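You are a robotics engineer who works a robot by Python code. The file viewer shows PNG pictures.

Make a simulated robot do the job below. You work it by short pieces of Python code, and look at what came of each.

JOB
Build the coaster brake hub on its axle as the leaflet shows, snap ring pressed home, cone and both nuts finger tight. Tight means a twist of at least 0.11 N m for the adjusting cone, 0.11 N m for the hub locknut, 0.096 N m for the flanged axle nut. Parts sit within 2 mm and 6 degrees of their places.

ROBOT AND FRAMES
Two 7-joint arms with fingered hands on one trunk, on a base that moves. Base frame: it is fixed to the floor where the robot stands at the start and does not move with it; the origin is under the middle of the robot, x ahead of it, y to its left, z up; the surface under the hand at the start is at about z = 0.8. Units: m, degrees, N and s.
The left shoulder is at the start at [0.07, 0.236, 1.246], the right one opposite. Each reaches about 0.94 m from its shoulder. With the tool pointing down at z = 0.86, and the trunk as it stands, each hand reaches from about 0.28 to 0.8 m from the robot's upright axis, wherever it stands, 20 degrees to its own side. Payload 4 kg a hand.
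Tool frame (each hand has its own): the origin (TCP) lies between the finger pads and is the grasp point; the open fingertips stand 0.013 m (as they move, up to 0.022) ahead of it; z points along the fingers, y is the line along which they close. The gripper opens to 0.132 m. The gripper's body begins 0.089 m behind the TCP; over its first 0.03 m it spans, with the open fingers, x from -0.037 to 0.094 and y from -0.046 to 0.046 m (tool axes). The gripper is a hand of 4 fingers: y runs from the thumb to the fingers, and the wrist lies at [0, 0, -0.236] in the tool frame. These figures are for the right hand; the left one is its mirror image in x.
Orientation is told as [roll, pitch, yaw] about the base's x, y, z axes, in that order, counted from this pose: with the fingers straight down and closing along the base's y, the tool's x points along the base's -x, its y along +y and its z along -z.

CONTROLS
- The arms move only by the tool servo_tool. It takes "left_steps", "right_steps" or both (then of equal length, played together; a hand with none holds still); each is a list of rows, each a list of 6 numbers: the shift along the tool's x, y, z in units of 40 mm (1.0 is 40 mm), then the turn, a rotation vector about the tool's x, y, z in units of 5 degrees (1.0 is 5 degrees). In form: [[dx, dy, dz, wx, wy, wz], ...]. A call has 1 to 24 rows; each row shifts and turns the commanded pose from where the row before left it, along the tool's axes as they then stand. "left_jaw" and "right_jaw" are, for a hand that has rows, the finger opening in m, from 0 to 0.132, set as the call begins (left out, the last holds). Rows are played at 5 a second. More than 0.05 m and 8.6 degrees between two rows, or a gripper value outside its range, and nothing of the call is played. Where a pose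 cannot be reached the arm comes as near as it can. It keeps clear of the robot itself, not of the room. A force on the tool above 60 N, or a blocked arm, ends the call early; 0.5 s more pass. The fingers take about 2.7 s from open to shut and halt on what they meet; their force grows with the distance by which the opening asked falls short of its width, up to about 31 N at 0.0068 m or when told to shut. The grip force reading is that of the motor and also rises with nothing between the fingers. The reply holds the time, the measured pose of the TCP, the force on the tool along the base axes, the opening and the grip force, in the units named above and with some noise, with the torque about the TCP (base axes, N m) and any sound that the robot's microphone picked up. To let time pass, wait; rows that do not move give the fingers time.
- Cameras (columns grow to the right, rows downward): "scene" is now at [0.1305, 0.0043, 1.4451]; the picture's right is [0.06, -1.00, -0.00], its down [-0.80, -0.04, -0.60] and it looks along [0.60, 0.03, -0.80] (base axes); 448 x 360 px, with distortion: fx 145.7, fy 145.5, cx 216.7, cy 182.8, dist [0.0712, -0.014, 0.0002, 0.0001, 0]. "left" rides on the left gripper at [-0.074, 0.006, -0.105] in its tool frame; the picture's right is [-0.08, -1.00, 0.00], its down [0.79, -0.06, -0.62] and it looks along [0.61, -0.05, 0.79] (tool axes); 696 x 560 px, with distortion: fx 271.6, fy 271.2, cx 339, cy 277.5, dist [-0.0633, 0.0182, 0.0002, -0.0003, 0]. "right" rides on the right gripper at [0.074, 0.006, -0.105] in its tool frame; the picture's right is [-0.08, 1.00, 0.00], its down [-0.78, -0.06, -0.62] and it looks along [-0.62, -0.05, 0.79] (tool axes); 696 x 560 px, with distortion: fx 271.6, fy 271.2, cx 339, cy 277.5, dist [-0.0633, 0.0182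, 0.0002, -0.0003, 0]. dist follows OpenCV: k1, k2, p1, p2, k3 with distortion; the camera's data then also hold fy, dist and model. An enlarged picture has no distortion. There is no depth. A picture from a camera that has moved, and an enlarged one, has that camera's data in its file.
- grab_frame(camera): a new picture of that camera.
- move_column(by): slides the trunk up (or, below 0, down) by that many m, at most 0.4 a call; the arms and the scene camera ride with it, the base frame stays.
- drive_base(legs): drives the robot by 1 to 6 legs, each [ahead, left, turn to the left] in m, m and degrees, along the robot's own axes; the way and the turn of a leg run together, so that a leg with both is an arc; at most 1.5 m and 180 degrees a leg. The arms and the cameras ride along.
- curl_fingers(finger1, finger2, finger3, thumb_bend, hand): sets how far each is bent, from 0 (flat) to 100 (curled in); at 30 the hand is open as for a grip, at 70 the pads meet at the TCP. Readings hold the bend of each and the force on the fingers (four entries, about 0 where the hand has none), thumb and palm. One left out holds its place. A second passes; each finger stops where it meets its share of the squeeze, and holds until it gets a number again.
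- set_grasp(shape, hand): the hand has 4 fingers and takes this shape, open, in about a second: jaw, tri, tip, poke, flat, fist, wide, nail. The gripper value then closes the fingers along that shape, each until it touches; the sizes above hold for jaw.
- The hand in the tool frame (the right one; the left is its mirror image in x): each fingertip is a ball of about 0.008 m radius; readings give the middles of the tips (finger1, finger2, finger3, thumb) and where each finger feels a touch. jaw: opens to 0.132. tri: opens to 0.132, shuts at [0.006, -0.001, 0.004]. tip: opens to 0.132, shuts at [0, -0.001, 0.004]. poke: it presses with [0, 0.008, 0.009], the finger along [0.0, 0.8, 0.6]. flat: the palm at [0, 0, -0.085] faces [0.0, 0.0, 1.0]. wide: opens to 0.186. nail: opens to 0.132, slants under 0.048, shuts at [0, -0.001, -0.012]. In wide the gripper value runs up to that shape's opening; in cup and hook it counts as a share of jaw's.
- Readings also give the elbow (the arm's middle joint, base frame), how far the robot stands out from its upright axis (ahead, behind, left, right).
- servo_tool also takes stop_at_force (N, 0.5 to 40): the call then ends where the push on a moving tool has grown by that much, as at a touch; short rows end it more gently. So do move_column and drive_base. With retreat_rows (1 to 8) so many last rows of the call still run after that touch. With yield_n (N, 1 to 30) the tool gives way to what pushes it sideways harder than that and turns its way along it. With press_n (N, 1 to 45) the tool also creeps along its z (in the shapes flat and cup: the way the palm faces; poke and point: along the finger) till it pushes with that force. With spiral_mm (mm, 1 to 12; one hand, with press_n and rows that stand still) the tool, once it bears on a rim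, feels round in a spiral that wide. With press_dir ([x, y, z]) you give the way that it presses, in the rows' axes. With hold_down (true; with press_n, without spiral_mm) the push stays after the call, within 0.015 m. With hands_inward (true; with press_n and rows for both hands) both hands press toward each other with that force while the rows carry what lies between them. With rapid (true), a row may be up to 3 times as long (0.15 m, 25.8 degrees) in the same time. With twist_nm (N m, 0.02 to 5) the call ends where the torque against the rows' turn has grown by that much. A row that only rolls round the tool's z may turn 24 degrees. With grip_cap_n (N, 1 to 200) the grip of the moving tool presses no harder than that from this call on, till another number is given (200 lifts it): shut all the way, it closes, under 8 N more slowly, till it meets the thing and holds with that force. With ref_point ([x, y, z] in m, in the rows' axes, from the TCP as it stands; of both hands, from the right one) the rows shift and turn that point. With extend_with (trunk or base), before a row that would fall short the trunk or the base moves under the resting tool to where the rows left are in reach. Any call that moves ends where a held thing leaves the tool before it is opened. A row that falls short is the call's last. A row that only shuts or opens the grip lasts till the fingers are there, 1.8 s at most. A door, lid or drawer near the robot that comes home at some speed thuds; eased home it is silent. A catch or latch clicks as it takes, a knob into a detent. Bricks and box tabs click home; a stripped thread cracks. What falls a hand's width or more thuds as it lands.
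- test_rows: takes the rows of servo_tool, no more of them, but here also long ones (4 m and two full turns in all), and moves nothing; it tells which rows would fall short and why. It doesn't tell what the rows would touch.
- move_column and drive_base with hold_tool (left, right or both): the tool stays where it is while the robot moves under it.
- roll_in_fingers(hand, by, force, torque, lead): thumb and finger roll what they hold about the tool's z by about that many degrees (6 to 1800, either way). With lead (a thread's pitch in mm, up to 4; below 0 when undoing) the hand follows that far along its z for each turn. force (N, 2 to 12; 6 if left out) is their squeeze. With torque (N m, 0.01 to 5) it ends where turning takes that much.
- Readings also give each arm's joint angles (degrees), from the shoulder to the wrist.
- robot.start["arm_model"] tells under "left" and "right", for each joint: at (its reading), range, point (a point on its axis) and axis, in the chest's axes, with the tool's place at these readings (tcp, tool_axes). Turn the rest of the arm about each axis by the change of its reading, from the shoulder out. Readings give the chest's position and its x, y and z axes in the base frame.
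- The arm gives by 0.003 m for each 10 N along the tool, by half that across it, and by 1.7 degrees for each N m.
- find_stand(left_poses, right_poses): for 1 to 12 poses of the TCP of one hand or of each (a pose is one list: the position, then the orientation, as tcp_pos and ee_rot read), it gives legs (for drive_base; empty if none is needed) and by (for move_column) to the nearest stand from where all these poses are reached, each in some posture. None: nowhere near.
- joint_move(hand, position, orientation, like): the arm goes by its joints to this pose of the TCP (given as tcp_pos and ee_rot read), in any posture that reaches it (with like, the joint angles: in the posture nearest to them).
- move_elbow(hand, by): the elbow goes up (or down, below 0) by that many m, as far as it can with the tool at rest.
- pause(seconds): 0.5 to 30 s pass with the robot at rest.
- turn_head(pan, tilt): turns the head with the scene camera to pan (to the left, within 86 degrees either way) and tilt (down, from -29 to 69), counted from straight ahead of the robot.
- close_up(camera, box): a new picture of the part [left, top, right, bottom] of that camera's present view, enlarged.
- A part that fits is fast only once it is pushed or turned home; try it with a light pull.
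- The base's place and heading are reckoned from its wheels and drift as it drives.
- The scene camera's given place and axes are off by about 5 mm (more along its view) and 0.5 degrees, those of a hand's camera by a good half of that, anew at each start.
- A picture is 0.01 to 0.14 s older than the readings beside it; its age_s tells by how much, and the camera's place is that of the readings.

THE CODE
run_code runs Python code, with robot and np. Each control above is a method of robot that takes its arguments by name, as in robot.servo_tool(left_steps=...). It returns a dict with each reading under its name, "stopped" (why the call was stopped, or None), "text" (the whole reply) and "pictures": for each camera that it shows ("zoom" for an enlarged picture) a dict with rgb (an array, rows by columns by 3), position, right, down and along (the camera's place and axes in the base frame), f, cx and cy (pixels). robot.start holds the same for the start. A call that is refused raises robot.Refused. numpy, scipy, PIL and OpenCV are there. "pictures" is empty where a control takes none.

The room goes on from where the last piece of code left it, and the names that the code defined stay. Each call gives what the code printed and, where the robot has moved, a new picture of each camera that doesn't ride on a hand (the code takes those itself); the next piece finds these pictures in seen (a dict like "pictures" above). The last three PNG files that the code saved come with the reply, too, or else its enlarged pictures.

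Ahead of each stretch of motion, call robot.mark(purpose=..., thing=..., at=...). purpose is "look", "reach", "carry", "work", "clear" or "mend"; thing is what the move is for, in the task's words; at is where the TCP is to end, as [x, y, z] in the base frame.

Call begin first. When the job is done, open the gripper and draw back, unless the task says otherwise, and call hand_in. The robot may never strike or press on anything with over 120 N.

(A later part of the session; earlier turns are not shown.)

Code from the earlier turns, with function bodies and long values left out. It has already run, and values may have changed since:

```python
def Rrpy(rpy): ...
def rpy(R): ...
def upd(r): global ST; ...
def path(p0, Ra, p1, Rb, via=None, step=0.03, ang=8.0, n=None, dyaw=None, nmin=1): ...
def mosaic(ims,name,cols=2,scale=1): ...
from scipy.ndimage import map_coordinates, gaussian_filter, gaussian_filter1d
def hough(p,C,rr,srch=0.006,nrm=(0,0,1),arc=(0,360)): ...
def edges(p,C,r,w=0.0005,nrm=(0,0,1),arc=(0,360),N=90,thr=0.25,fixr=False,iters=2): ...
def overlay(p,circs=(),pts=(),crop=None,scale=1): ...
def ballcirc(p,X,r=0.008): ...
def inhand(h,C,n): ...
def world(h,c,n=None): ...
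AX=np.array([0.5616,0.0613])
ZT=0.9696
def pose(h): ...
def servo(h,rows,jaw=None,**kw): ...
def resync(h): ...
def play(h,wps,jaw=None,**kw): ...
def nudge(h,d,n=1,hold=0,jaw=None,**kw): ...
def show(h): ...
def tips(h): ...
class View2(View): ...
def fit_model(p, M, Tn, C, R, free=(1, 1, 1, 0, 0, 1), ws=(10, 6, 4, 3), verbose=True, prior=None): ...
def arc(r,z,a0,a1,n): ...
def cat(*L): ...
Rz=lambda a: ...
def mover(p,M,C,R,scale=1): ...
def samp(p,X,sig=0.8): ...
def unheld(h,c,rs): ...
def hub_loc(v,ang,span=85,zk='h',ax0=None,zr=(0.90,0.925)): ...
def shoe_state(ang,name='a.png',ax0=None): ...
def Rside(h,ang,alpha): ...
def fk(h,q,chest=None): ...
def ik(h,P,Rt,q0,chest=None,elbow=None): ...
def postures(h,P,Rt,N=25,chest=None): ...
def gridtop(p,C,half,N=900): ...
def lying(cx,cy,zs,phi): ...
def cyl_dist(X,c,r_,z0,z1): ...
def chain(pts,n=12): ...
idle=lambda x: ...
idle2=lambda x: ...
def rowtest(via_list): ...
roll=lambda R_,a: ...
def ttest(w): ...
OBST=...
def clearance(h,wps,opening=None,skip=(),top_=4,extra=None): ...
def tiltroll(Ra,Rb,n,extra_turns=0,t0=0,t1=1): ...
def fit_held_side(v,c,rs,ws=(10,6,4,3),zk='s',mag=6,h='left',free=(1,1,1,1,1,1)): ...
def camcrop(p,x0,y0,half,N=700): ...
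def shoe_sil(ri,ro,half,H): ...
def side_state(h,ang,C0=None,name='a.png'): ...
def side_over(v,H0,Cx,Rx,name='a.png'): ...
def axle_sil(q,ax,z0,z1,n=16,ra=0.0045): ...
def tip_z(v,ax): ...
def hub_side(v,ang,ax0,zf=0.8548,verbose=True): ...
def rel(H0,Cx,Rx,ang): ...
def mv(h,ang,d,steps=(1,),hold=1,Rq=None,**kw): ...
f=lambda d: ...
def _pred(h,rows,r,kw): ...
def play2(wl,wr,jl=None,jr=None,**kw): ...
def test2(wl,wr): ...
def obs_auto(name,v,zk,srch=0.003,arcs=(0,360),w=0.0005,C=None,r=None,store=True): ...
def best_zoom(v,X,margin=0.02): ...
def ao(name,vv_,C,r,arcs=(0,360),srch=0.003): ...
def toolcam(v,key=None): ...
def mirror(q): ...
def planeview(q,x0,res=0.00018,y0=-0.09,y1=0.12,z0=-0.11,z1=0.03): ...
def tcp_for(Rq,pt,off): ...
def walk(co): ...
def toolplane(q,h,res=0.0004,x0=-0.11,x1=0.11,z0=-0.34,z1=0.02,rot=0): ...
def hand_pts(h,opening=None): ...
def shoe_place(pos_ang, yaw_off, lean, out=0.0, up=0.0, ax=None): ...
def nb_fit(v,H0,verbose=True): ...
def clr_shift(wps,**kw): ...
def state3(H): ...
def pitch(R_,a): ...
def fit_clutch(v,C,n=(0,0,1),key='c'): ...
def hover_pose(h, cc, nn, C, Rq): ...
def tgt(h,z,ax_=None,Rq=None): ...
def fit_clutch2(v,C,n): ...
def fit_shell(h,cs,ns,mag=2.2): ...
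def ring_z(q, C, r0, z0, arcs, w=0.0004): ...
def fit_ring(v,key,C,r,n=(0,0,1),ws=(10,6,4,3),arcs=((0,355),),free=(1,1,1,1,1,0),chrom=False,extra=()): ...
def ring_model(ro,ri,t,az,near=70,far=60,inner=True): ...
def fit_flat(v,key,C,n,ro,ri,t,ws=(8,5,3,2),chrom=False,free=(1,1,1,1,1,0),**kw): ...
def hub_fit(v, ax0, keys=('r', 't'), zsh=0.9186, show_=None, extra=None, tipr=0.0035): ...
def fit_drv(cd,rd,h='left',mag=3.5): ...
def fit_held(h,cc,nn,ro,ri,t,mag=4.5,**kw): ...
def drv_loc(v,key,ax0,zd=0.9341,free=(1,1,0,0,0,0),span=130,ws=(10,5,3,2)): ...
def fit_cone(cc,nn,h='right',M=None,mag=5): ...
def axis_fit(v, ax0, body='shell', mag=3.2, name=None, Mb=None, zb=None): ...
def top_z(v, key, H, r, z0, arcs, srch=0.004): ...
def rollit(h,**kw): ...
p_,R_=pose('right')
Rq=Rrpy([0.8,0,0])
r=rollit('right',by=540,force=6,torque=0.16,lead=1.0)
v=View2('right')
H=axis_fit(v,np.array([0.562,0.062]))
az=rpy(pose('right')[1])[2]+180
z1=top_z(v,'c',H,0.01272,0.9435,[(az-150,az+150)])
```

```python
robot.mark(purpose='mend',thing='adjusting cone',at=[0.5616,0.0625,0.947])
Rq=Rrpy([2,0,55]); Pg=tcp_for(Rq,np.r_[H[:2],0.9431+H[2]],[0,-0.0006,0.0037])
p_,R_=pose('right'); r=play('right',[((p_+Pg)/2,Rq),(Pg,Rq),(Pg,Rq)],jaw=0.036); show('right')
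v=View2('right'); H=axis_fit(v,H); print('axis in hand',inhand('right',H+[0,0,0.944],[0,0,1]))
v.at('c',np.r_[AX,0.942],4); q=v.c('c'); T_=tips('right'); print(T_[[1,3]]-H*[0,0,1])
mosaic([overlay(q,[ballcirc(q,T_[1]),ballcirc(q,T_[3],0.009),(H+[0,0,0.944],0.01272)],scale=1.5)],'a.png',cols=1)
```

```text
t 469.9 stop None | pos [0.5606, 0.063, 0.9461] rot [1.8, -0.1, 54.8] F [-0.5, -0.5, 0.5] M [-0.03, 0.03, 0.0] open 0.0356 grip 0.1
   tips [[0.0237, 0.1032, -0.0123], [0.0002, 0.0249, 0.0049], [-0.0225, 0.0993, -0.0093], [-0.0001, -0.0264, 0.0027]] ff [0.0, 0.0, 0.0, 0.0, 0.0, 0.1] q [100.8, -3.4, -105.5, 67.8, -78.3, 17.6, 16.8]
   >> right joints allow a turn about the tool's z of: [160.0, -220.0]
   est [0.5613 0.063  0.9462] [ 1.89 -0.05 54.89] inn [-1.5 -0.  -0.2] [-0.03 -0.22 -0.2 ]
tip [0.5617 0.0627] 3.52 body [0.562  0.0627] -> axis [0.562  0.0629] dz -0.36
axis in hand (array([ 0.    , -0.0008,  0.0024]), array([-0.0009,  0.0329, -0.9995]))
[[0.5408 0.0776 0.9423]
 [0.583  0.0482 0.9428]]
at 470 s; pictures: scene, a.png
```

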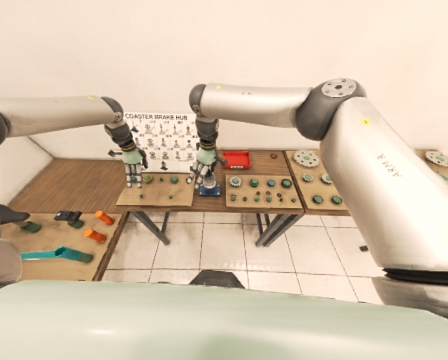

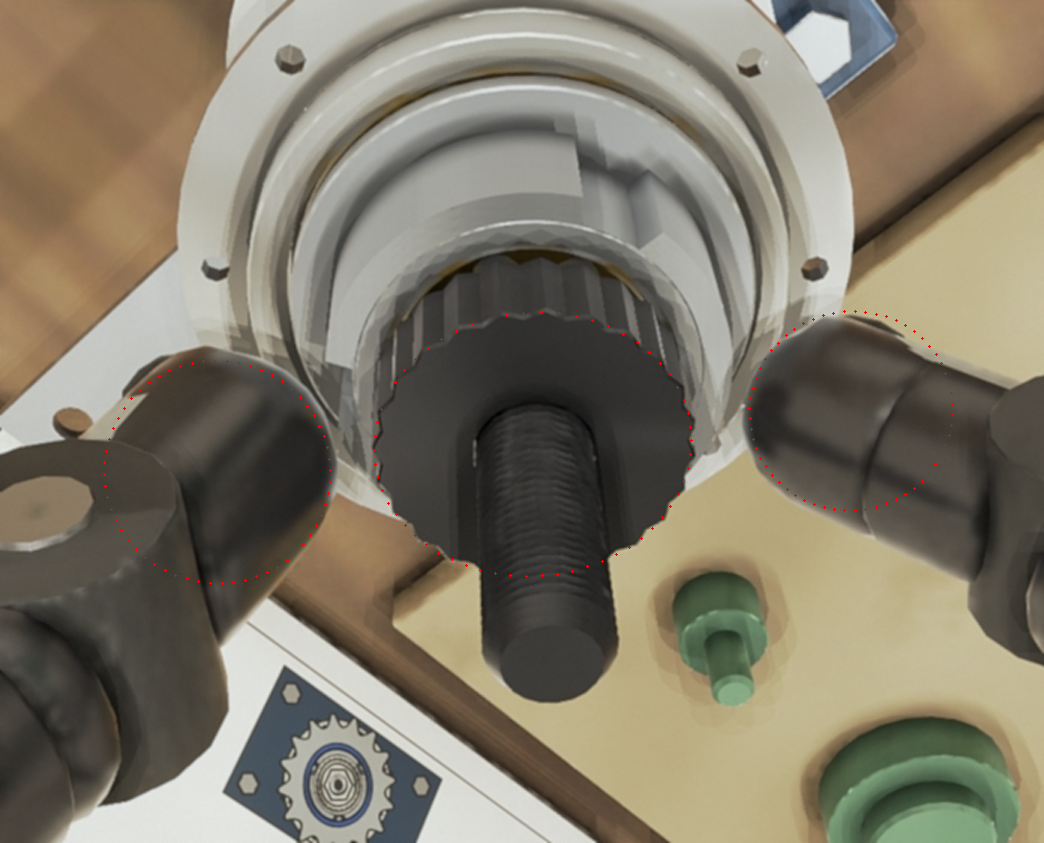

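```python
robot.mark(purpose='work',thing='adjusting cone',at=[0.5616,0.0625,0.946])
def knurl_phase(v,key,H,z,N=24):
    q=v.c(key); az=np.degrees(np.arctan2(*(q['position'][:2]-H[:2])[::-1]))
    th=np.radians(np.r_[np.arange(az-60,az+60,0.5)]); D=np.c_[np.cos(th),np.sin(th),0*th]; s=np.linspace(0.0118,0.0136,37)
    I=samp(q,H+[0,0,z]+s[None,:,None]*D[:,None]); G=np.linalg.norm(gaussian_filter1d(I,1.5,axis=1,order=1),axis=-1); rr=s[G.argmax(1)]
    F=((rr-rr.mean())*np.exp(1j*N*th)).mean(); return np.degrees(np.angle(F))/N%(360/N),abs(F)*1000
def slot_angle(v,key,H,a0,zd=0.9341):
    q=v.c(key); az=np.degrees(np.arctan2(*(q['position'][:2]-H[:2])[::-1])); best=[]
    for a in np.arange(a0-60,a0+60,0.25):
        sc=0;n=0
        for k in range(3):
            for sg in (-1,1):
                b=a+120*k+sg*11.7
                if abs((b-az+180)%360-180)<75:
                    rr=np.linspace(0.0153,0.0169,6); d=Rz(b)[:,0]; t=Rz(b)[:,1]; X=H+[0,0,zd]+rr[:,None]*d
                    sc+=np.sqrt(np.linalg.norm(samp(q,X+t*0.00015)-samp(q,X-t*0.00015),axis=-1)).mean(); n+=1
        best.append((sc/max(n,2),a))
    return max(best)[1]
print('knurl',knurl_phase(v,'c',H,0.944),'slot',slot_angle(v,'c',H,208))
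r=servo('right',[np.zeros(6)]*4,0.0,grip_cap_n=20); show('right')
v=View2('right'); H=axis_fit(v,H); v.at('c',np.r_[AX,0.942],4.5); print('knurl',knurl_phase(v,'c',H,0.944),'slot',slot_angle(v,'c',H,208))
mosaic([v.z['c']],'a.png',cols=1,scale=1.5)
```

```text
knurl (np.float64(0.9815306042125541), np.float64(0.14177990943001373)) slot 206.5
t 472.0 stop None | pos [0.5605, 0.0629, 0.9461] rot [2.1, -0.1, 54.8] F [0.4, 0.3, 1.0] M [0.07, 0.09, 0.04] open 0.0218 grip 20.3
   tips [[0.0226, 0.0856, 0.0011], [0.0003, 0.0165, 0.0051], [-0.0231, 0.0879, 0.0002], [-0.0002, -0.0197, 0.0029]] ff [0.0, 19.0, 0.0, 0.0, 17.8, 0.1] q [100.7, -3.4, -105.4, 67.7, -78.3, 17.7, 16.6]
   >> right_touch: [-, [-0.0001, 0.0128, 0.0078], -, [0.0002, -0.013, 0.0034]]
   >> right joints allow a turn about the tool's z of: [160.0, -220.0]
   est [0.5614 0.0633 0.946 ] [ 1.89 -0.05 54.84] inn [-0.9 -0.4  0.1] [ 0.16  0.15 -0.04]
tip [0.5616 0.063 ] 3.52 body [0.5623 0.0629] -> axis [0.5621 0.0632] dz -0.48
knurl (np.float64(14.6947821173329), np.float64(0.1611227586902473)) slot 174.25
at 472 s; pictures: scene, a.png
```

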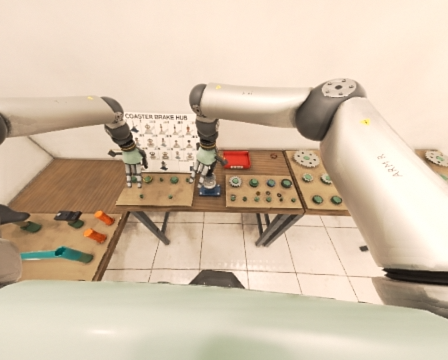

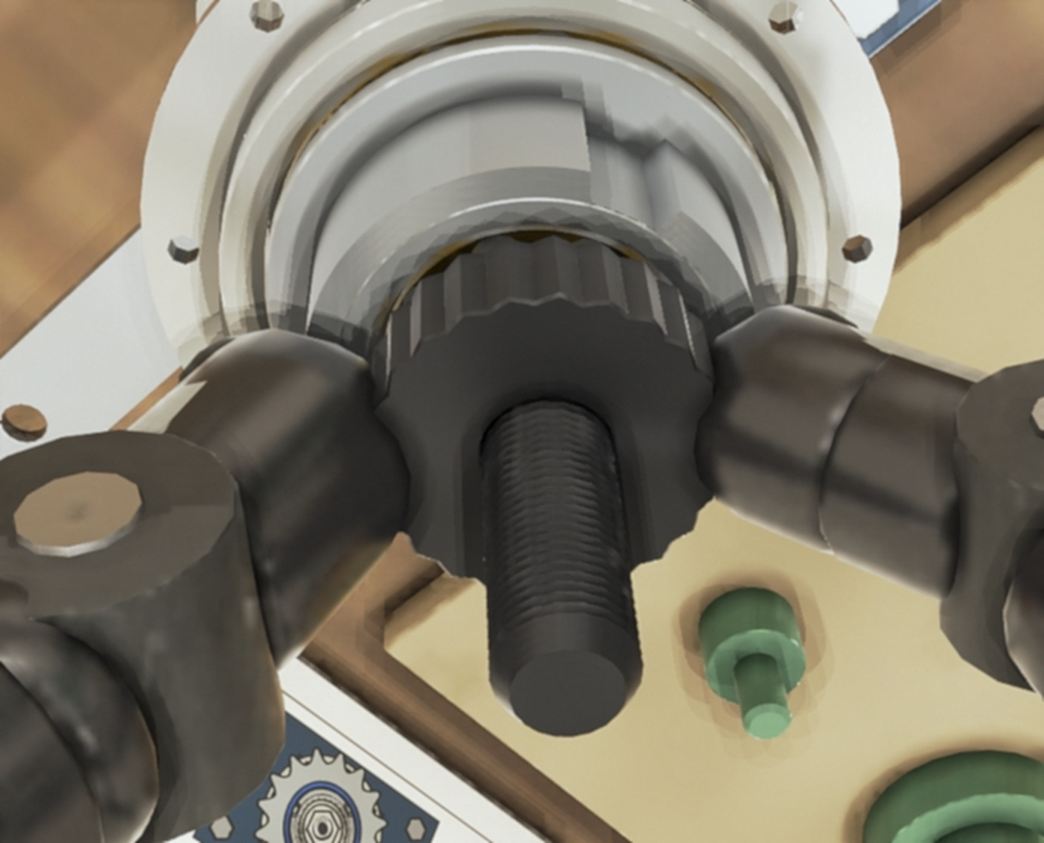

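```python
def twist(h,H,deg,n,hold=0,**kw):
    p_,R_=pose(h); c0=np.r_[H[:2],0]
    w=[(c0+Rz(-a)@(p_-c0),Rz(-a)@R_) for a in np.linspace(0,deg,n+1)[1:]]
    r=play(h,w+[w[-1]]*hold,**kw); show(h); return r
r=twist('right',H,16,8,hold=2,twist_nm=0.16)
v=View2('right'); H=axis_fit(v,H); v.at('c',np.r_[AX,0.942],4.5); print('knurl',knurl_phase(v,'c',H,0.944))
mosaic([v.z['c']],'a.png',cols=1,scale=1.5); print([l for l in r['text'].split('\n') if 'right_m' in l or 'sound' in l])
```

```text
t 475.6 stop None | pos [0.5609, 0.064, 0.9471] rot [2.2, 0.1, 39.2] F [2.5, 1.8, -0.4] M [0.11, 0.09, 0.15] open 0.0215 grip 19.7
   tips [[0.0234, 0.0772, 0.0043], [0.0003, 0.0165, 0.0051], [-0.0231, 0.0879, 0.0002], [-0.0002, -0.0197, 0.0029]] ff [0.0, 19.0, 0.1, 0.0, 19.0, 0.0] q [105.2, -3.9, -112.7, 70.9, -70.7, 23.6, 36.5]
   >> right_touch: [-, [0.0008, 0.0139, 0.0092], -, [0.0001, -0.0122, 0.0026]]
   >> right joints allow a turn about the tool's z of: [140.0, -230.0]
   est [0.5612 0.0637 0.9463] [ 2.05  0.   38.95] inn [-0.4  0.4  1. ] [0.08 0.27 0.41]
tip [0.5614 0.0632] 3.53 body [0.5617 0.0629] -> axis [0.5616 0.063 ] dz -0.07
knurl (np.float64(12.838298691041782), np.float64(0.11086880314920795))
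['right_mean force: [2.93, 1.27, 0.41]', 'right_moment: [0.11, 0.09, 0.15]']
at 476 s; pictures: scene, a.png
```

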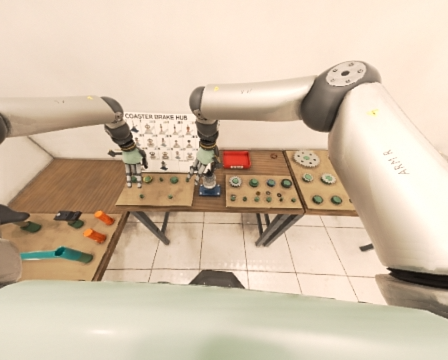

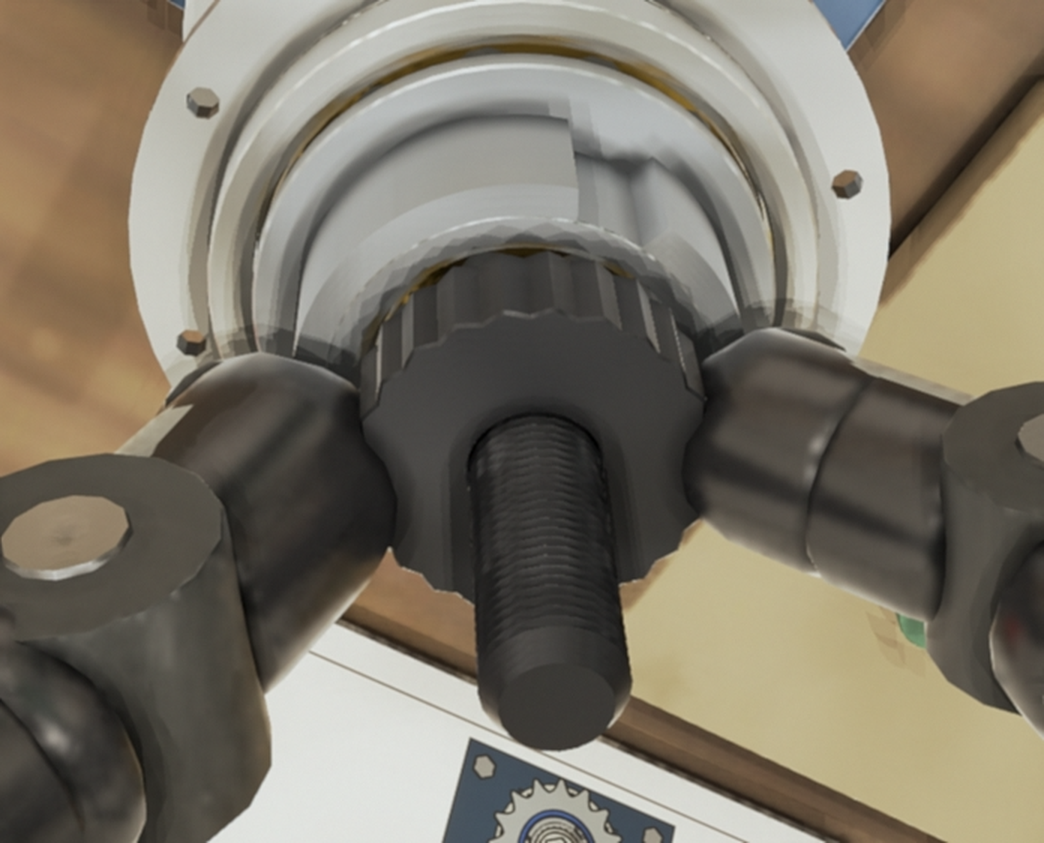

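```python
p_,R_=pose('right'); c0=np.r_[H[:2],0]
w=[(c0+Rz(-a)@(p_-c0)+[0,0,dz],Rz(-a)@R_) for a,dz in ((0,0.0008),(2.3,0.0008),(4.6,0.0008),(7,0.0008))]
r=play('right',w+[w[-1]]*2,twist_nm=0.12); show('right')
v=View2('right'); H=axis_fit(v,H); v.at('c',np.r_[AX,0.942],4.5); print('knurl',knurl_phase(v,'c',H,0.944))
mosaic([v.z['c']],'a.png',cols=1,scale=1.5); print([l for l in r['text'].split('\n') if 'right_m' in l or 'sound' in l])
print([robot.grab_frame(camera='right').get('right_moment') for i in range(6)])
```

```text
t 476.9 stop None | pos [0.5606, 0.0624, 0.9459] rot [2.0, 0.2, 32.2] F [1.2, -0.4, -0.4] M [0.04, 0.03, 0.17] open 0.0211 grip 19.9
   tips [[0.0234, 0.0772, 0.0043], [0.0003, 0.0165, 0.0051], [-0.0231, 0.0879, 0.0002], [-0.0005, -0.0189, 0.0029]] ff [0.1, 18.3, 0.1, 0.0, 18.5, 0.1] q [104.4, -3.6, -111.3, 70.7, -72.2, 22.3, 43.0]
   >> right_touch: [-, [0.0004, 0.0128, 0.0081], -, [-0.0002, -0.0129, 0.0031]]
   >> right joints allow a turn about the tool's z of: [130.0, -240.0]
   est [0.5615 0.0635 0.9469] [ 2.07  0.08 32.08] inn [-1.1 -1.4 -1.3] [-0.18  0.1   0.17]
tip [0.562  0.0634] 3.54 body [0.5622 0.0632] -> axis [0.5622 0.0633] dz -0.1
knurl (np.float64(13.712568180622752), np.float64(0.11669471533120294))
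['right_mean force: [1.28, -0.03, -0.49]', 'right_moment: [0.04, 0.03, 0.17]']
[None, None, None, None, None, None]
at 477 s; pictures: scene, a.png
```

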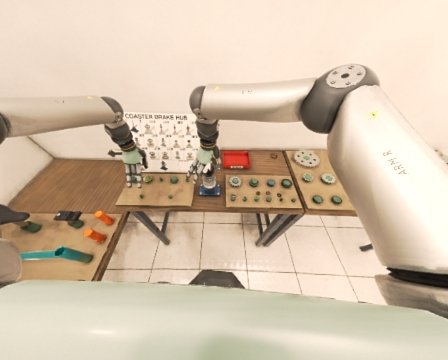

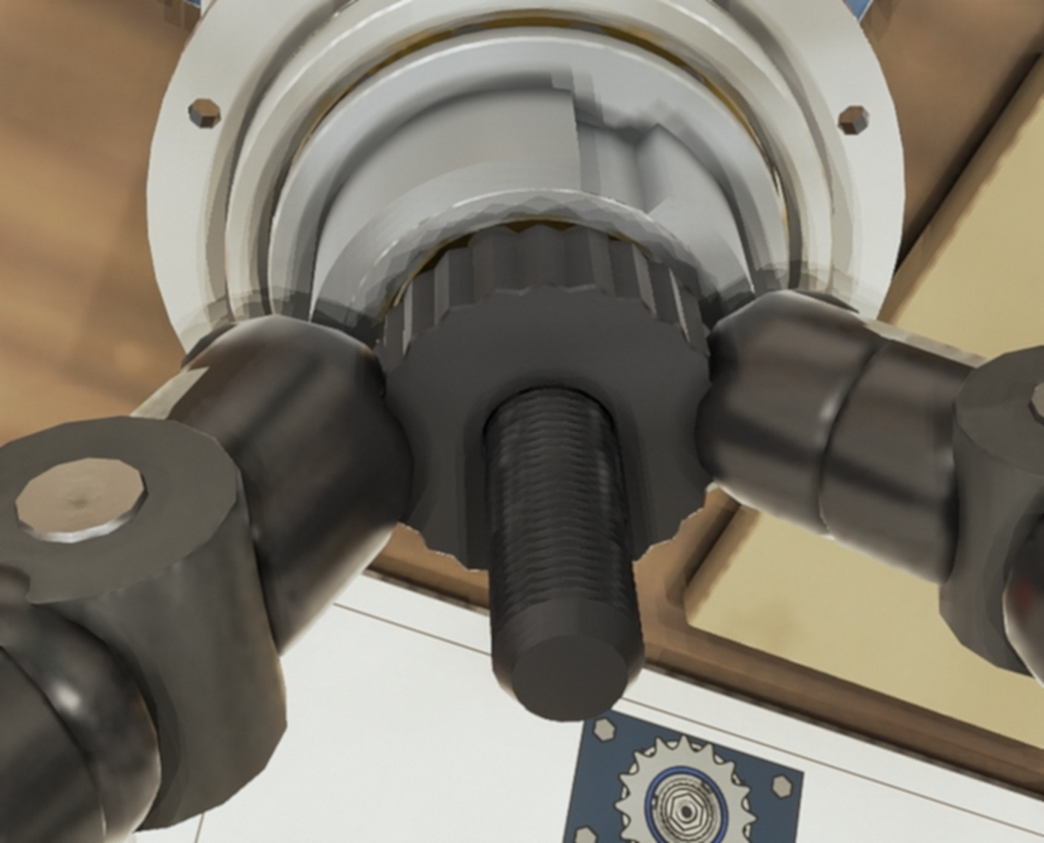

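```python
r=twist('right',H,6,3,hold=1,twist_nm=0.07,grip_cap_n=26)
v=View2('right'); H=axis_fit(v,H); v.at('c',np.r_[AX,0.942],4.5); print('knurl',knurl_phase(v,'c',H,0.944))
print([l for l in r['text'].split('\n') if 'right_m' in l or 'sound' in l or ':' not in l])
robot.mark(purpose='clear',thing='adjusting cone',at=[0.55,-0.1,0.99])
r=servo('right',[np.zeros(6)],0.036); show('right')
v=View2('right'); H=axis_fit(v,H); v.at('c',np.r_[AX,0.942],4.5); print('knurl',knurl_phase(v,'c',H,0.944)); az=rpy(pose('right')[1])[2]+180
z1=top_z(v,'c',H,0.01272,0.944,[(az-150,az+150)]); print('slot',slot_angle(v,'c',H,180))
mosaic([v.z['c']],'a.png',cols=1,scale=1.5)
```

```text
t 478.4 stop stopped in row 4 (right hand): the torque grew by the amount asked; the commanded pose is now the measured one | pos [0.5608, 0.0623, 0.9458] rot [2.4, 0.4, 26.7] F [-1.5, 0.0, 0.1] M [0.06, 0.05, 0.19] open 0.021 grip 26.1
   tips [[0.0234, 0.0772, 0.0043], [0.0003, 0.0165, 0.0051], [-0.0231, 0.0879, 0.0002], [-0.0005, -0.0189, 0.0029]] ff [0.1, 24.4, 0.1, 0.0, 24.5, 0.0] q [105.5, -3.6, -113.2, 71.5, -69.9, 23.8, 49.5]
   >> right_touch: [-, [0.0005, 0.0138, 0.0093], -, [-0.0008, -0.0133, 0.0032]]
   >> right joints allow a turn about the tool's z of: [130.0, -250.0]
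   >> stopped in row 4 (right hand): the torque grew by the amount asked; the commanded pose is now the measured one
   est [0.5612 0.0632 0.9458] [ 2.34  0.35 26.59] inn [-0.6 -1.3 -1. ] [0.18 0.41 0.61]
tip [0.5612 0.063 ] 3.51 body [0.5616 0.0627] -> axis [0.5616 0.063 ] dz -0.37
knurl (np.float64(9.14569843379628), np.float64(0.12093579384494786))
['right_moment: [0.06, 0.05, 0.19]']
t 479.9 stop None | pos [0.5611, 0.0625, 0.9459] rot [2.2, 0.2, 26.4] F [0.6, -0.3, 0.7] M [-0.02, -0.01, 0.01] open 0.0384 grip 0.1
   tips [[0.0235, 0.0993, -0.0098], [0.0005, 0.0263, 0.0045], [-0.0226, 0.0995, -0.0091], [0.0002, -0.028, 0.0023]] ff [0.1, 0.0, 0.0, 0.0, 0.0, 0.0] q [105.5, -3.7, -113.1, 71.5, -70.0, 23.7, 49.9]
   >> right joints allow a turn about the tool's z of: [130.0, -250.0]
   est [0.5611 0.0631 0.946 ] [ 2.29  0.3  26.53] inn [-0.  -0.8 -0.2] [-0.06 -0.21 -0.2 ]
tip [0.5612 0.0628] 3.51 body [0.5615 0.0627] -> axis [0.5615 0.0628] dz -0.32
knurl (np.float64(9.400918828233), np.float64(0.11997595408658938))
z candidates [(0.9439, 5.06), (0.94705, 2.73), (0.9466, 2.72)]
slot 181.0
at 480 s; pictures: scene, a.png
```

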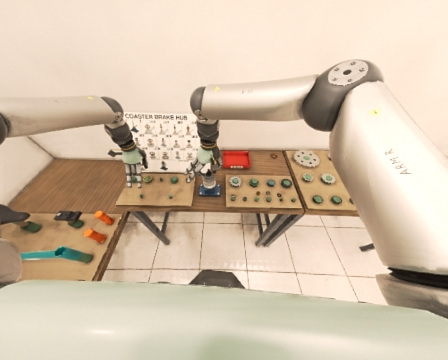

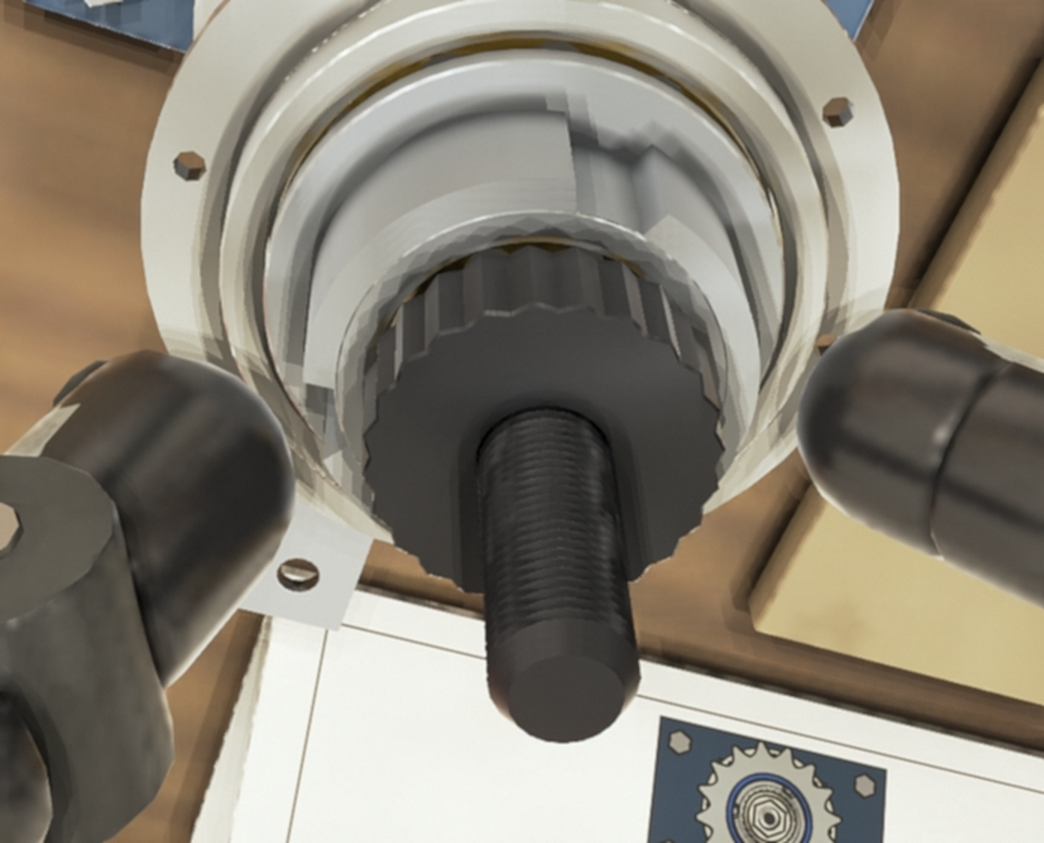

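```python
OBST['hubcone']=('c',AX,0.013,0.93,0.944); OBST.pop('cone')
KW=np.array([0.5508,-0.2930]); Rq=Rrpy([0,0,45]); Pg=tcp_for(Rq,np.r_[KW,0.808],[0,-0.001,-0.003])
robot.mark(purpose='reach',thing='black washer',at=[float(x) for x in Pg])
p_,R_=pose('right')
w=[(p_+[0,0,0.012],R_)]+path(p_+[0,0,0.012],R_,Pg+[0,0,0.07],Rq,via=[[0.548,0.05,0.998],[0.54,-0.05,0.99],[0.549,-0.26,0.92]],n=15); clearance('right',w,top_=3)
r=play('right',w); show('right')
upd(robot.set_grasp(shape='nail',hand='right'))
v=View2('right'); v.at('w',np.r_[KW,0.809],6); q=v.c('w')
Ch,rh=hough(q,np.r_[KW,0.809],(0.011,0.0115),srch=0.003); e=edges(q,Ch,rh,w=0.0004); print(e['C'],e['r'],e['n'])
Ci,ri=hough(q,np.r_[KW,0.809],(0.0047,0.0055),srch=0.003); ei=edges(q,Ci,ri,w=0.0004); print(ei['C'],ei['r'],ei['n'])
v.at('n',np.array([0.556,-0.214,0.815]),4); vK=v
mosaic([overlay(q,[(e['C'],e['r']),(ei['C'],ei['r'])]),v.z['n']],'a.png')
Pg=tcp_for(Rq,np.r_[e['C'][:2],0.808],[0,-0.001,-0.003]); clearance('right',[(Pg,Rq)],0.026,top_=7)
```

```text
clear: [('hubcone', np.float64(7.6), 0, 'ttip'), ('axle', np.float64(11.6), 0, 'ttip'), ('hubdrv', np.float64(13.0), 0, 'ttip')]
t 484.4 stop None | pos [0.5488, -0.2921, 0.875] rot [0.1, 0.0, 44.8] F [0.4, 0.4, 0.3] M [0.0, -0.02, -0.01] open 0.0385 grip 0.1
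   tips [[0.0227, 0.1025, -0.0112], [0.0005, 0.0263, 0.0045], [-0.0224, 0.1023, -0.0121], [0.0002, -0.028, 0.0023]] ff [0.0, 0.0, 0.1, 0.0, 0.0, 0.0] q [107.0, 42.1, -127.2, 95.8, -63.2, 9.8, 7.2]
   >> right joints allow a turn about the tool's z of: [170.0, -180.0]
   est [ 0.549  -0.2921  0.875 ] [ 0.08 -0.   44.84] inn [-1.3  0.2  0. ] [ 0.07  0.07 -0.2 ]
[ 0.5511 -0.291   0.809 ] 0.01118897748033525 75
[ 0.5511 -0.2911  0.809 ] 0.004869096012010846 70
clear: [('matR', np.float64(-12.0), 0, 'thumb'), ('table', np.float64(-8.8), 0, 'ttip'), ('stC', np.float64(-2.3), 0, 'finger'), ('dust', np.float64(4.2), 0, 'thumb'), ('stD', np.float64(10.8), 0, 'ftip'), ('sret', np.float64(14.7), 0, 'idletip'), ('fnut', np.float64(20.2), 0, 'finger')]
at 485 s; pictures: scene, a.png
```

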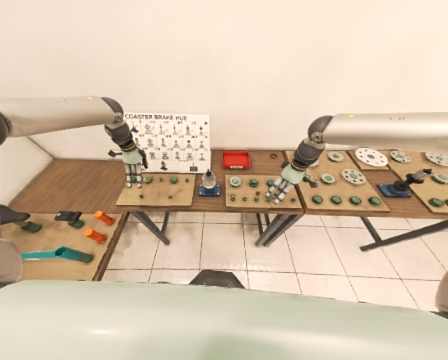

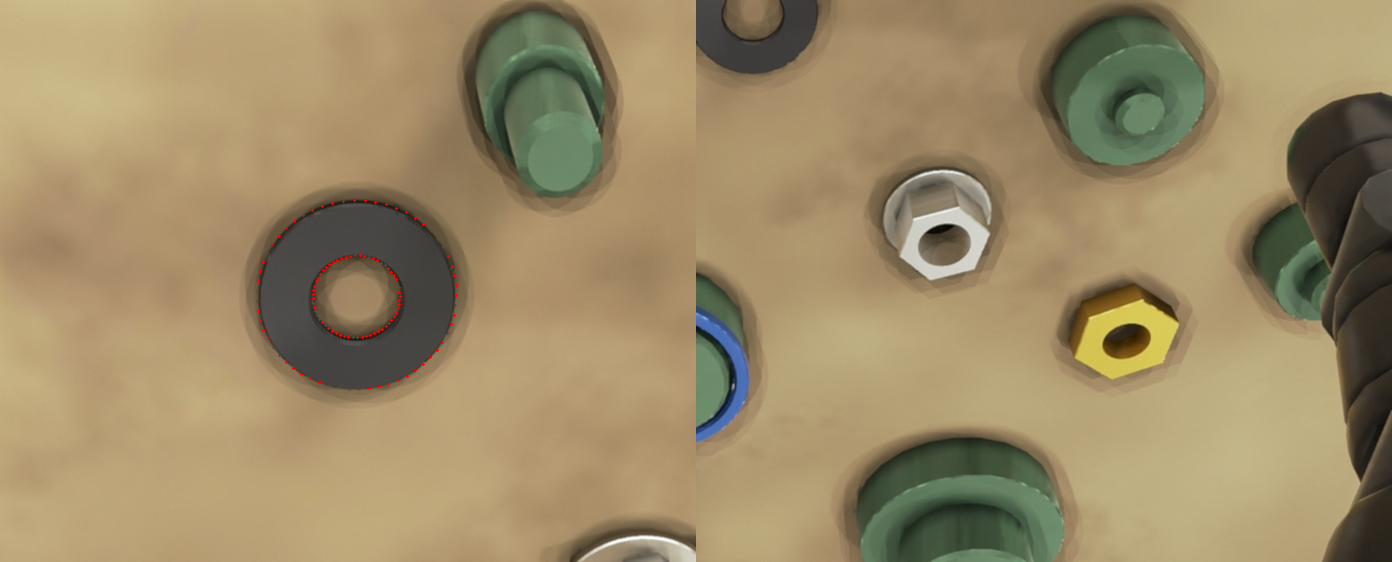

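```python
Cw=e['C'].copy()
w=[(Pg+[0,0,z],Rq) for z in (0.066,0.061,0.055,0.048,0.040,0.032,0.024,0.017,0.011,0.007,0.006)]
r=play('right',w,jaw=0.026); show('right')
v=View2('right'); v.at('w',Cw,5); q=v.c('w')
Ch,rh=hough(q,Cw,(0.011,0.0114),srch=0.003)
C2,n2,im=fit_flat(v,'w',Ch,np.array([0,0,1.]),0.0111,0.005,0.0011,ws=(5,3,2),free=(1,1,1,0,0,0)); print(inhand('right',C2,n2), inhand('right',Ch,n2))
q2=dict(q); q2['rgb']=im; T_=tips('right'); mosaic([overlay(q2,[ballcirc(q,T_[1]),ballcirc(q,T_[3],0.009)]),v.full],'a.png')
```

```text
t 488.8 stop None | pos [0.5509, -0.2911, 0.8097] rot [0.2, 0.0, 44.8] F [0.0, -0.6, 0.1] M [0.03, -0.01, 0.01] open 0.0258 grip 0.1
   tips [[0.0229, 0.1012, -0.011], [-0.0001, 0.0206, -0.0105], [-0.0227, 0.102, -0.0117], [-0.0006, -0.0231, -0.012]] ff [0.0, 0.1, 0.0, 0.1, 0.0, 0.1] q [97.4, 41.0, -124.4, 90.8, -60.2, 5.0, 4.7]
   >> right joints allow a turn about the tool's z of: [180.0, -180.0]
   est [ 0.5506 -0.2906  0.8105] [ 0.08 -0.   44.92] inn [ 0.5 -0.8 -1.3] [ 0.14  0.14 -0.2 ]
C [ 0.5514 -0.2912  0.8088] rpy [0. 0. 0.] med px 0.48 116 / 116
(array([-0.0002, -0.0009,  0.0018]), array([ 0.    ,  0.0016, -1.    ])) (array([ 0.0002, -0.0009,  0.0016]), array([ 0.    ,  0.0016, -1.    ]))
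at 489 s; pictures: scene, a.png
```

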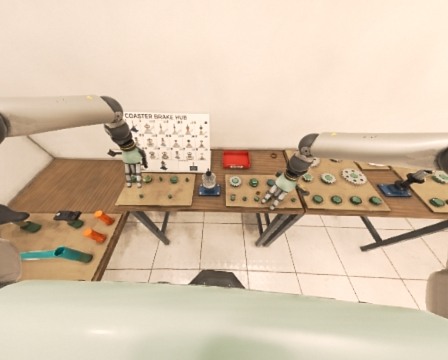

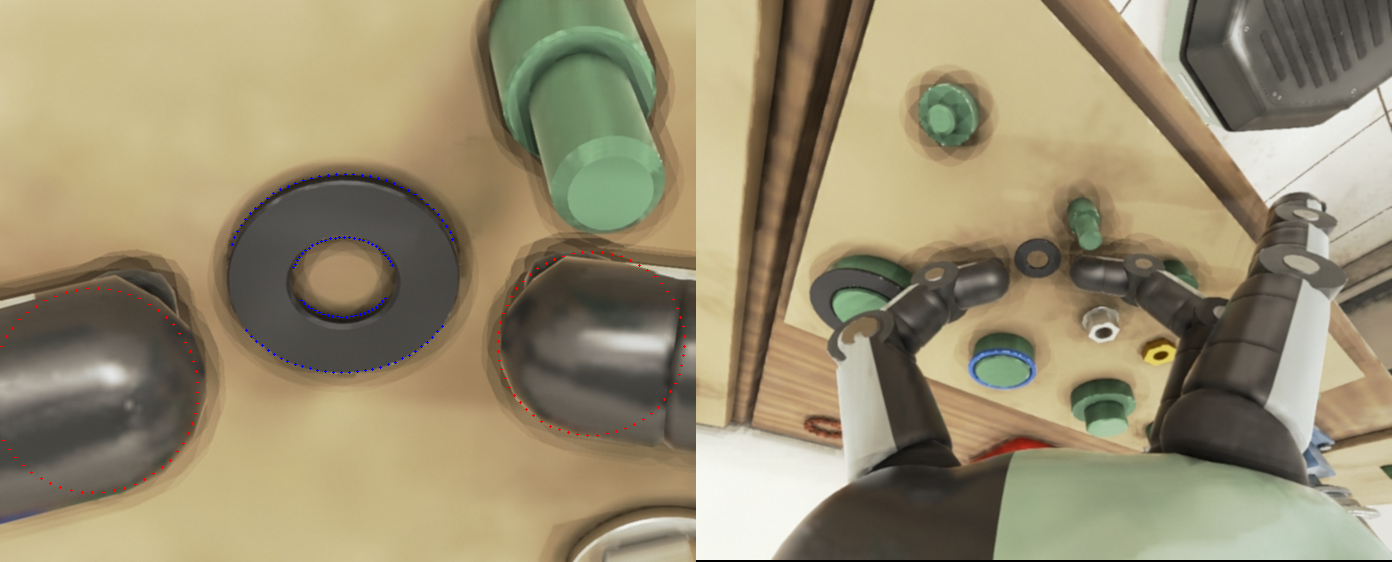

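```python
r=nudge('right',[0,0,-0.004],2,hold=6,press_n=3.5); show('right')
r=servo('right',[np.zeros(6)]*5,0.0,grip_cap_n=5,press_n=3.5); show('right')
robot.mark(purpose='carry',thing='black washer',at=[0.5616,0.0625,0.942])
p_,R_=pose('right')
r=play('right',[(p_+[0,0,z],R_) for z in (0.004,0.011,0.019,0.028,0.038)]); show('right')
v,cc,nn,im=fit_held('right',np.array([0,-0.001,-0.0045]),np.array([0,0,-1.]),0.0111,0.005,0.0011,mag=5,ws=(14,8,4,3,2)); mosaic([im,v.full],'a.png')
```

```text
t 490.6 stop None | pos [0.5492, -0.2915, 0.8062] rot [-0.1, 0.1, 45.2] F [-1.1, -1.0, 4.8] M [-0.02, 0.0, 0.02] open 0.0263 grip 0.1
   tips [[0.0224, 0.1029, -0.0126], [-0.0001, 0.0206, -0.0105], [-0.0227, 0.102, -0.0117], [-0.0003, -0.0219, -0.0138]] ff [0.0, 2.2, 0.0, 0.1, 2.4, 0.1] q [96.7, 40.7, -124.4, 90.3, -59.8, 4.7, 4.1]
   >> right_touch: [-, [-0.0001, 0.0173, -0.0024], -, [0.0003, -0.0222, -0.0029]]
   >> right joints allow a turn about the tool's z of: [180.0, -180.0]
   est [ 0.55   -0.291   0.8062] [-0.07  0.08 45.14] inn [-1.3 -0.8 -0.4] [-0.21 -0.07  0.31]
t 492.1 stop None | pos [0.5507, -0.2903, 0.807] rot [0.3, -0.1, 45.4] F [-0.1, 0.4, 3.0] M [0.21, 0.12, 0.04] open 0.0151 grip 5.3
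   tips [[0.023, 0.0922, -0.0028], [-0.0001, 0.0145, -0.0103], [-0.0226, 0.0986, -0.0089], [-0.0004, -0.0191, -0.0128]] ff [0.0, 3.5, 2.6, 0.0, 4.5, 0.0] q [96.7, 40.7, -124.3, 90.1, -59.8, 5.2, 3.9]
   >> right_touch: [-, [0.001, 0.0095, -0.0032], [-0.0234, 0.0984, -0.0022], [0.001, -0.014, -0.0038]]
   >> right joints allow a turn about the tool's z of: [180.0, -180.0]
   est [ 0.5503 -0.2907  0.807 ] [ 0.24 -0.07 45.36] inn [0.7 0.7 0.8] [0.39 0.13 0.26]
t 493.6 stop None | pos [0.55, -0.2911, 0.8415] rot [0.0, 0.0, 45.4] F [0.7, 0.1, 0.3] M [-0.05, 0.0, 0.02] open 0.0146 grip 5.4
   tips [[0.0226, 0.0831, 0.0009], [0.0005, 0.0149, -0.0111], [-0.0234, 0.087, 0.0003], [-0.0004, -0.0189, -0.0116]] ff [0.0, 4.1, 0.0, 0.0, 4.1, 0.1] q [100.6, 42.3, -122.9, 93.2, -63.8, 6.3, 4.8]
   >> right_touch: [-, [0.0015, 0.0099, -0.0028], -, [0.001, -0.0119, -0.0031]]
   >> right joints allow a turn about the tool's z of: [170.0, -180.0]
   est [ 0.5502 -0.2908  0.8416] [ 0.12 -0.03 45.38] inn [-0.3 -0.4 -3.5] [-0.22 -0.12  0.04]
C [ 0.5519 -0.2914  0.8437] rpy [ 0.9 -0.9 -0. ] med px 0.57 111 / 116
in hand [-0.9024 -1.61   -1.5058] [ 0.0231  0.0015 -0.9997]
at 494 s; pictures: scene, a.png
```

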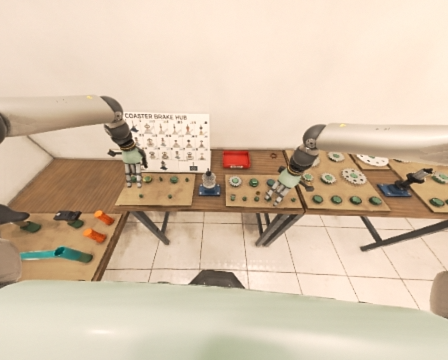

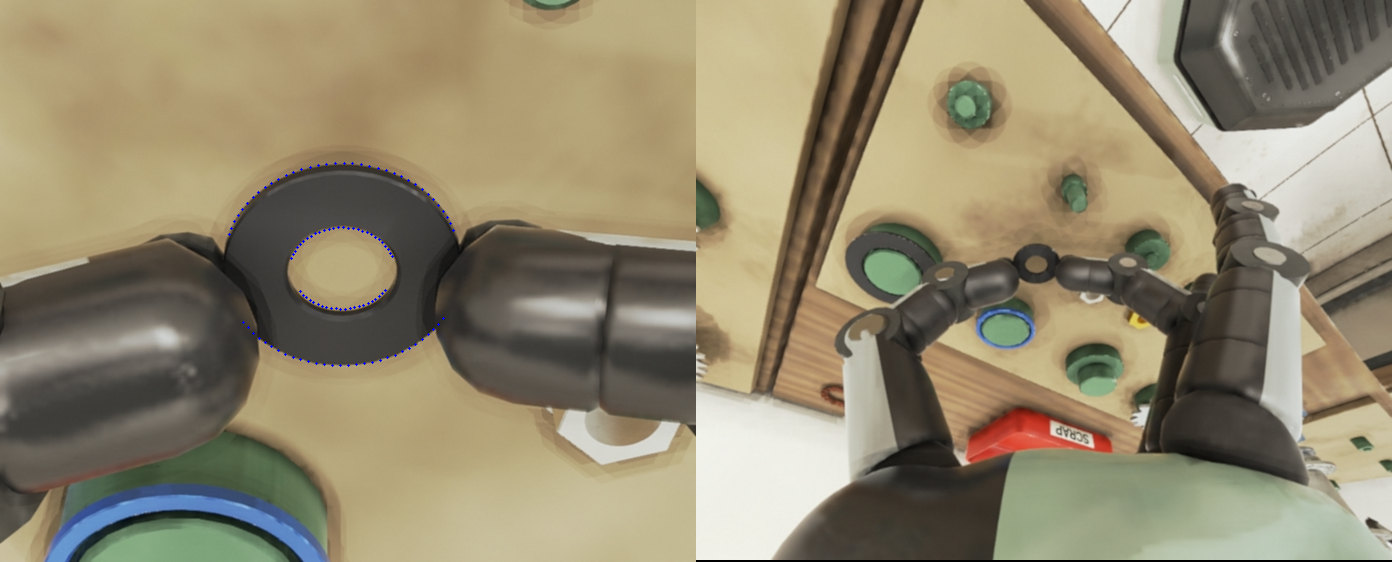

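```python
cc=np.array([0.0004,-0.0016,-0.0034]); nn=np.array([0.005,0,-1.])
p_,R_=pose('right'); Rq=Rrpy([0,0,30]); Ph=np.r_[0.5620,0.0622,ZT+0.0062]-Rq@cc
w=path(p_,R_,Ph,Rq,via=[[0.55,-0.24,0.93],[0.555,-0.03,1.0],Ph+[0,-0.006,0.016]],n=16); clearance('right',w,top_=3)
r=play('right',w+[w[-1]]); show('right')
v=View2('right'); v.at('r',world('right',cc),6); q=v.c('r')
C2,n2,im=fit_flat(v,'r',*world('right',cc,nn),0.011,0.00515,0.0013,ws=(8,5,3,2),free=(1,1,0,1,1,0)); print(inhand('right',C2,n2))
v.at('b',np.r_[AX,0.93],3.2); q2=v.c('b'); az=210
M=cat(arc(0.025,0,az-90,az+90,40),arc(0.032,-0.0059,az-90,az+90,40)); Cs,_=fit_model(q2,*M,np.r_[0.562,0.0622,0.9186],np.eye(3),free=(1,1,0,0,0,0),ws=(8,4,2))
mosaic([overlay(q,[(np.r_[Cs[:2],ZT],0.0035),(C2,0.00515)]),mover(q2,M[0],Cs,np.eye(3))],'a.png')
```

```text
clear: [('axle', np.float64(9.1), 15, 'ttip'), ('stD', np.float64(29.2), 0, 'ftip'), ('sret', np.float64(29.2), 0, 'idletip')]
t 497.4 stop None | pos [0.5639, 0.0659, 0.9709] rot [-0.1, 0.1, 29.9] F [-0.1, -0.1, 0.9] M [0.0, -0.01, -0.01] open 0.0143 grip 5.1
   tips [[0.0233, 0.0824, 0.0025], [0.0001, 0.0135, -0.0115], [-0.0234, 0.087, 0.0003], [-0.0004, -0.0189, -0.0116]] ff [0.1, 4.0, 0.0, 0.0, 3.9, 0.0] q [110.3, -6.1, -115.4, 71.2, -70.2, 27.6, 47.7]
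   >> right_touch: [-, [0.0013, 0.009, -0.0037], -, [0.0003, -0.013, -0.0026]]
   >> right joints allow a turn about the tool's z of: [130.0, -240.0]
   est [0.5635 0.0655 0.9712] [-0.08  0.08 29.92] inn [ 2.4  2.1 -1.5] [-0.14  0.04 -0.1 ]
C [0.5642 0.0641 0.9751] rpy [1.  1.3 0. ] med px 0.48 109 / 116
(array([ 0.0003, -0.002 , -0.0034]), array([-0.0095, -0.0295, -0.9995]))
C [0.5613 0.0629 0.9186] rpy [0. 0. 0.] med px 0.36 80 / 80
at 497 s; pictures: scene, a.png
```

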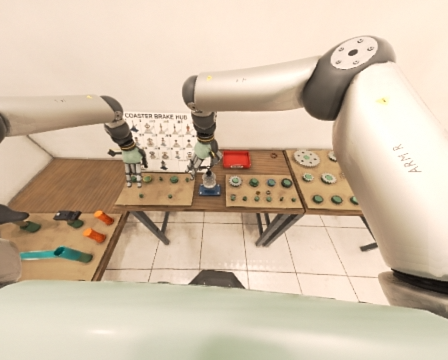

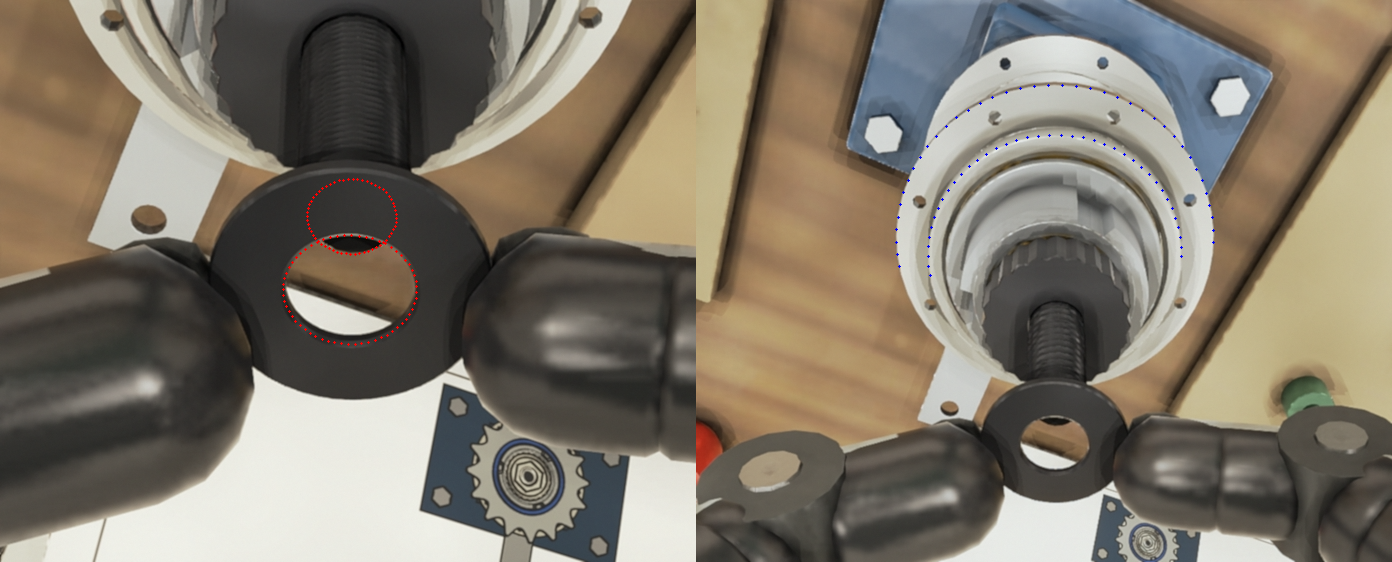

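```python
cc=np.array([0.0003,-0.002,-0.0034]); axl=np.array([0.5612,0.0628])
r=play('right',[tgt('right',z) for z in (0.9745,0.9725,0.970,0.967,0.963,0.958)],stop_at_force=2.5); show('right')
v=View2('right'); H=axis_fit(v,axl); v.at('r',world('right',cc),6)
C2,n2,im=fit_flat(v,'r',*world('right',cc,nn),0.011,0.00515,0.0013,ws=(8,5,3,2),free=(1,1,0,1,1,0),far=40); print(inhand('right',C2,n2))
mosaic([im,v.ims[0]],'a.png')
```

```text
t 499.0 stop None | pos [0.5597, 0.0644, 0.9551] rot [-0.1, 0.1, 29.9] F [2.9, 1.1, 0.8] M [-0.04, 0.01, -0.01] open 0.0143 grip 5.0
   tips [[0.0233, 0.0824, 0.0025], [0.0001, 0.0135, -0.0115], [-0.0234, 0.087, 0.0003], [-0.0004, -0.0189, -0.0116]] ff [0.0, 3.9, 0.0, 0.0, 4.4, 0.0] q [109.1, -5.8, -116.5, 72.8, -68.1, 26.1, 49.3]
   >> right_touch: [-, [0.0016, 0.009, -0.0041], -, [0.0008, -0.0134, -0.0033]]
   >> right joints allow a turn about the tool's z of: [130.0, -240.0]
   est [0.5602 0.0646 0.9548] [-0.13  0.09 29.95] inn [-0.8 -0.3  0.5] [ 0.03  0.03 -0.07]
tip [0.5616 0.0627] 3.52 body [0.5619 0.0626] -> axis [0.5619 0.0628] dz -0.37
C [0.5612 0.0625 0.9585] rpy [2.1 1.2 0. ] med px 0.52 86 / 116
(array([ 0.0003, -0.0023, -0.0034]), array([ 0.0023, -0.0439, -0.999 ]))
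at 499 s; pictures: scene, a.png
```

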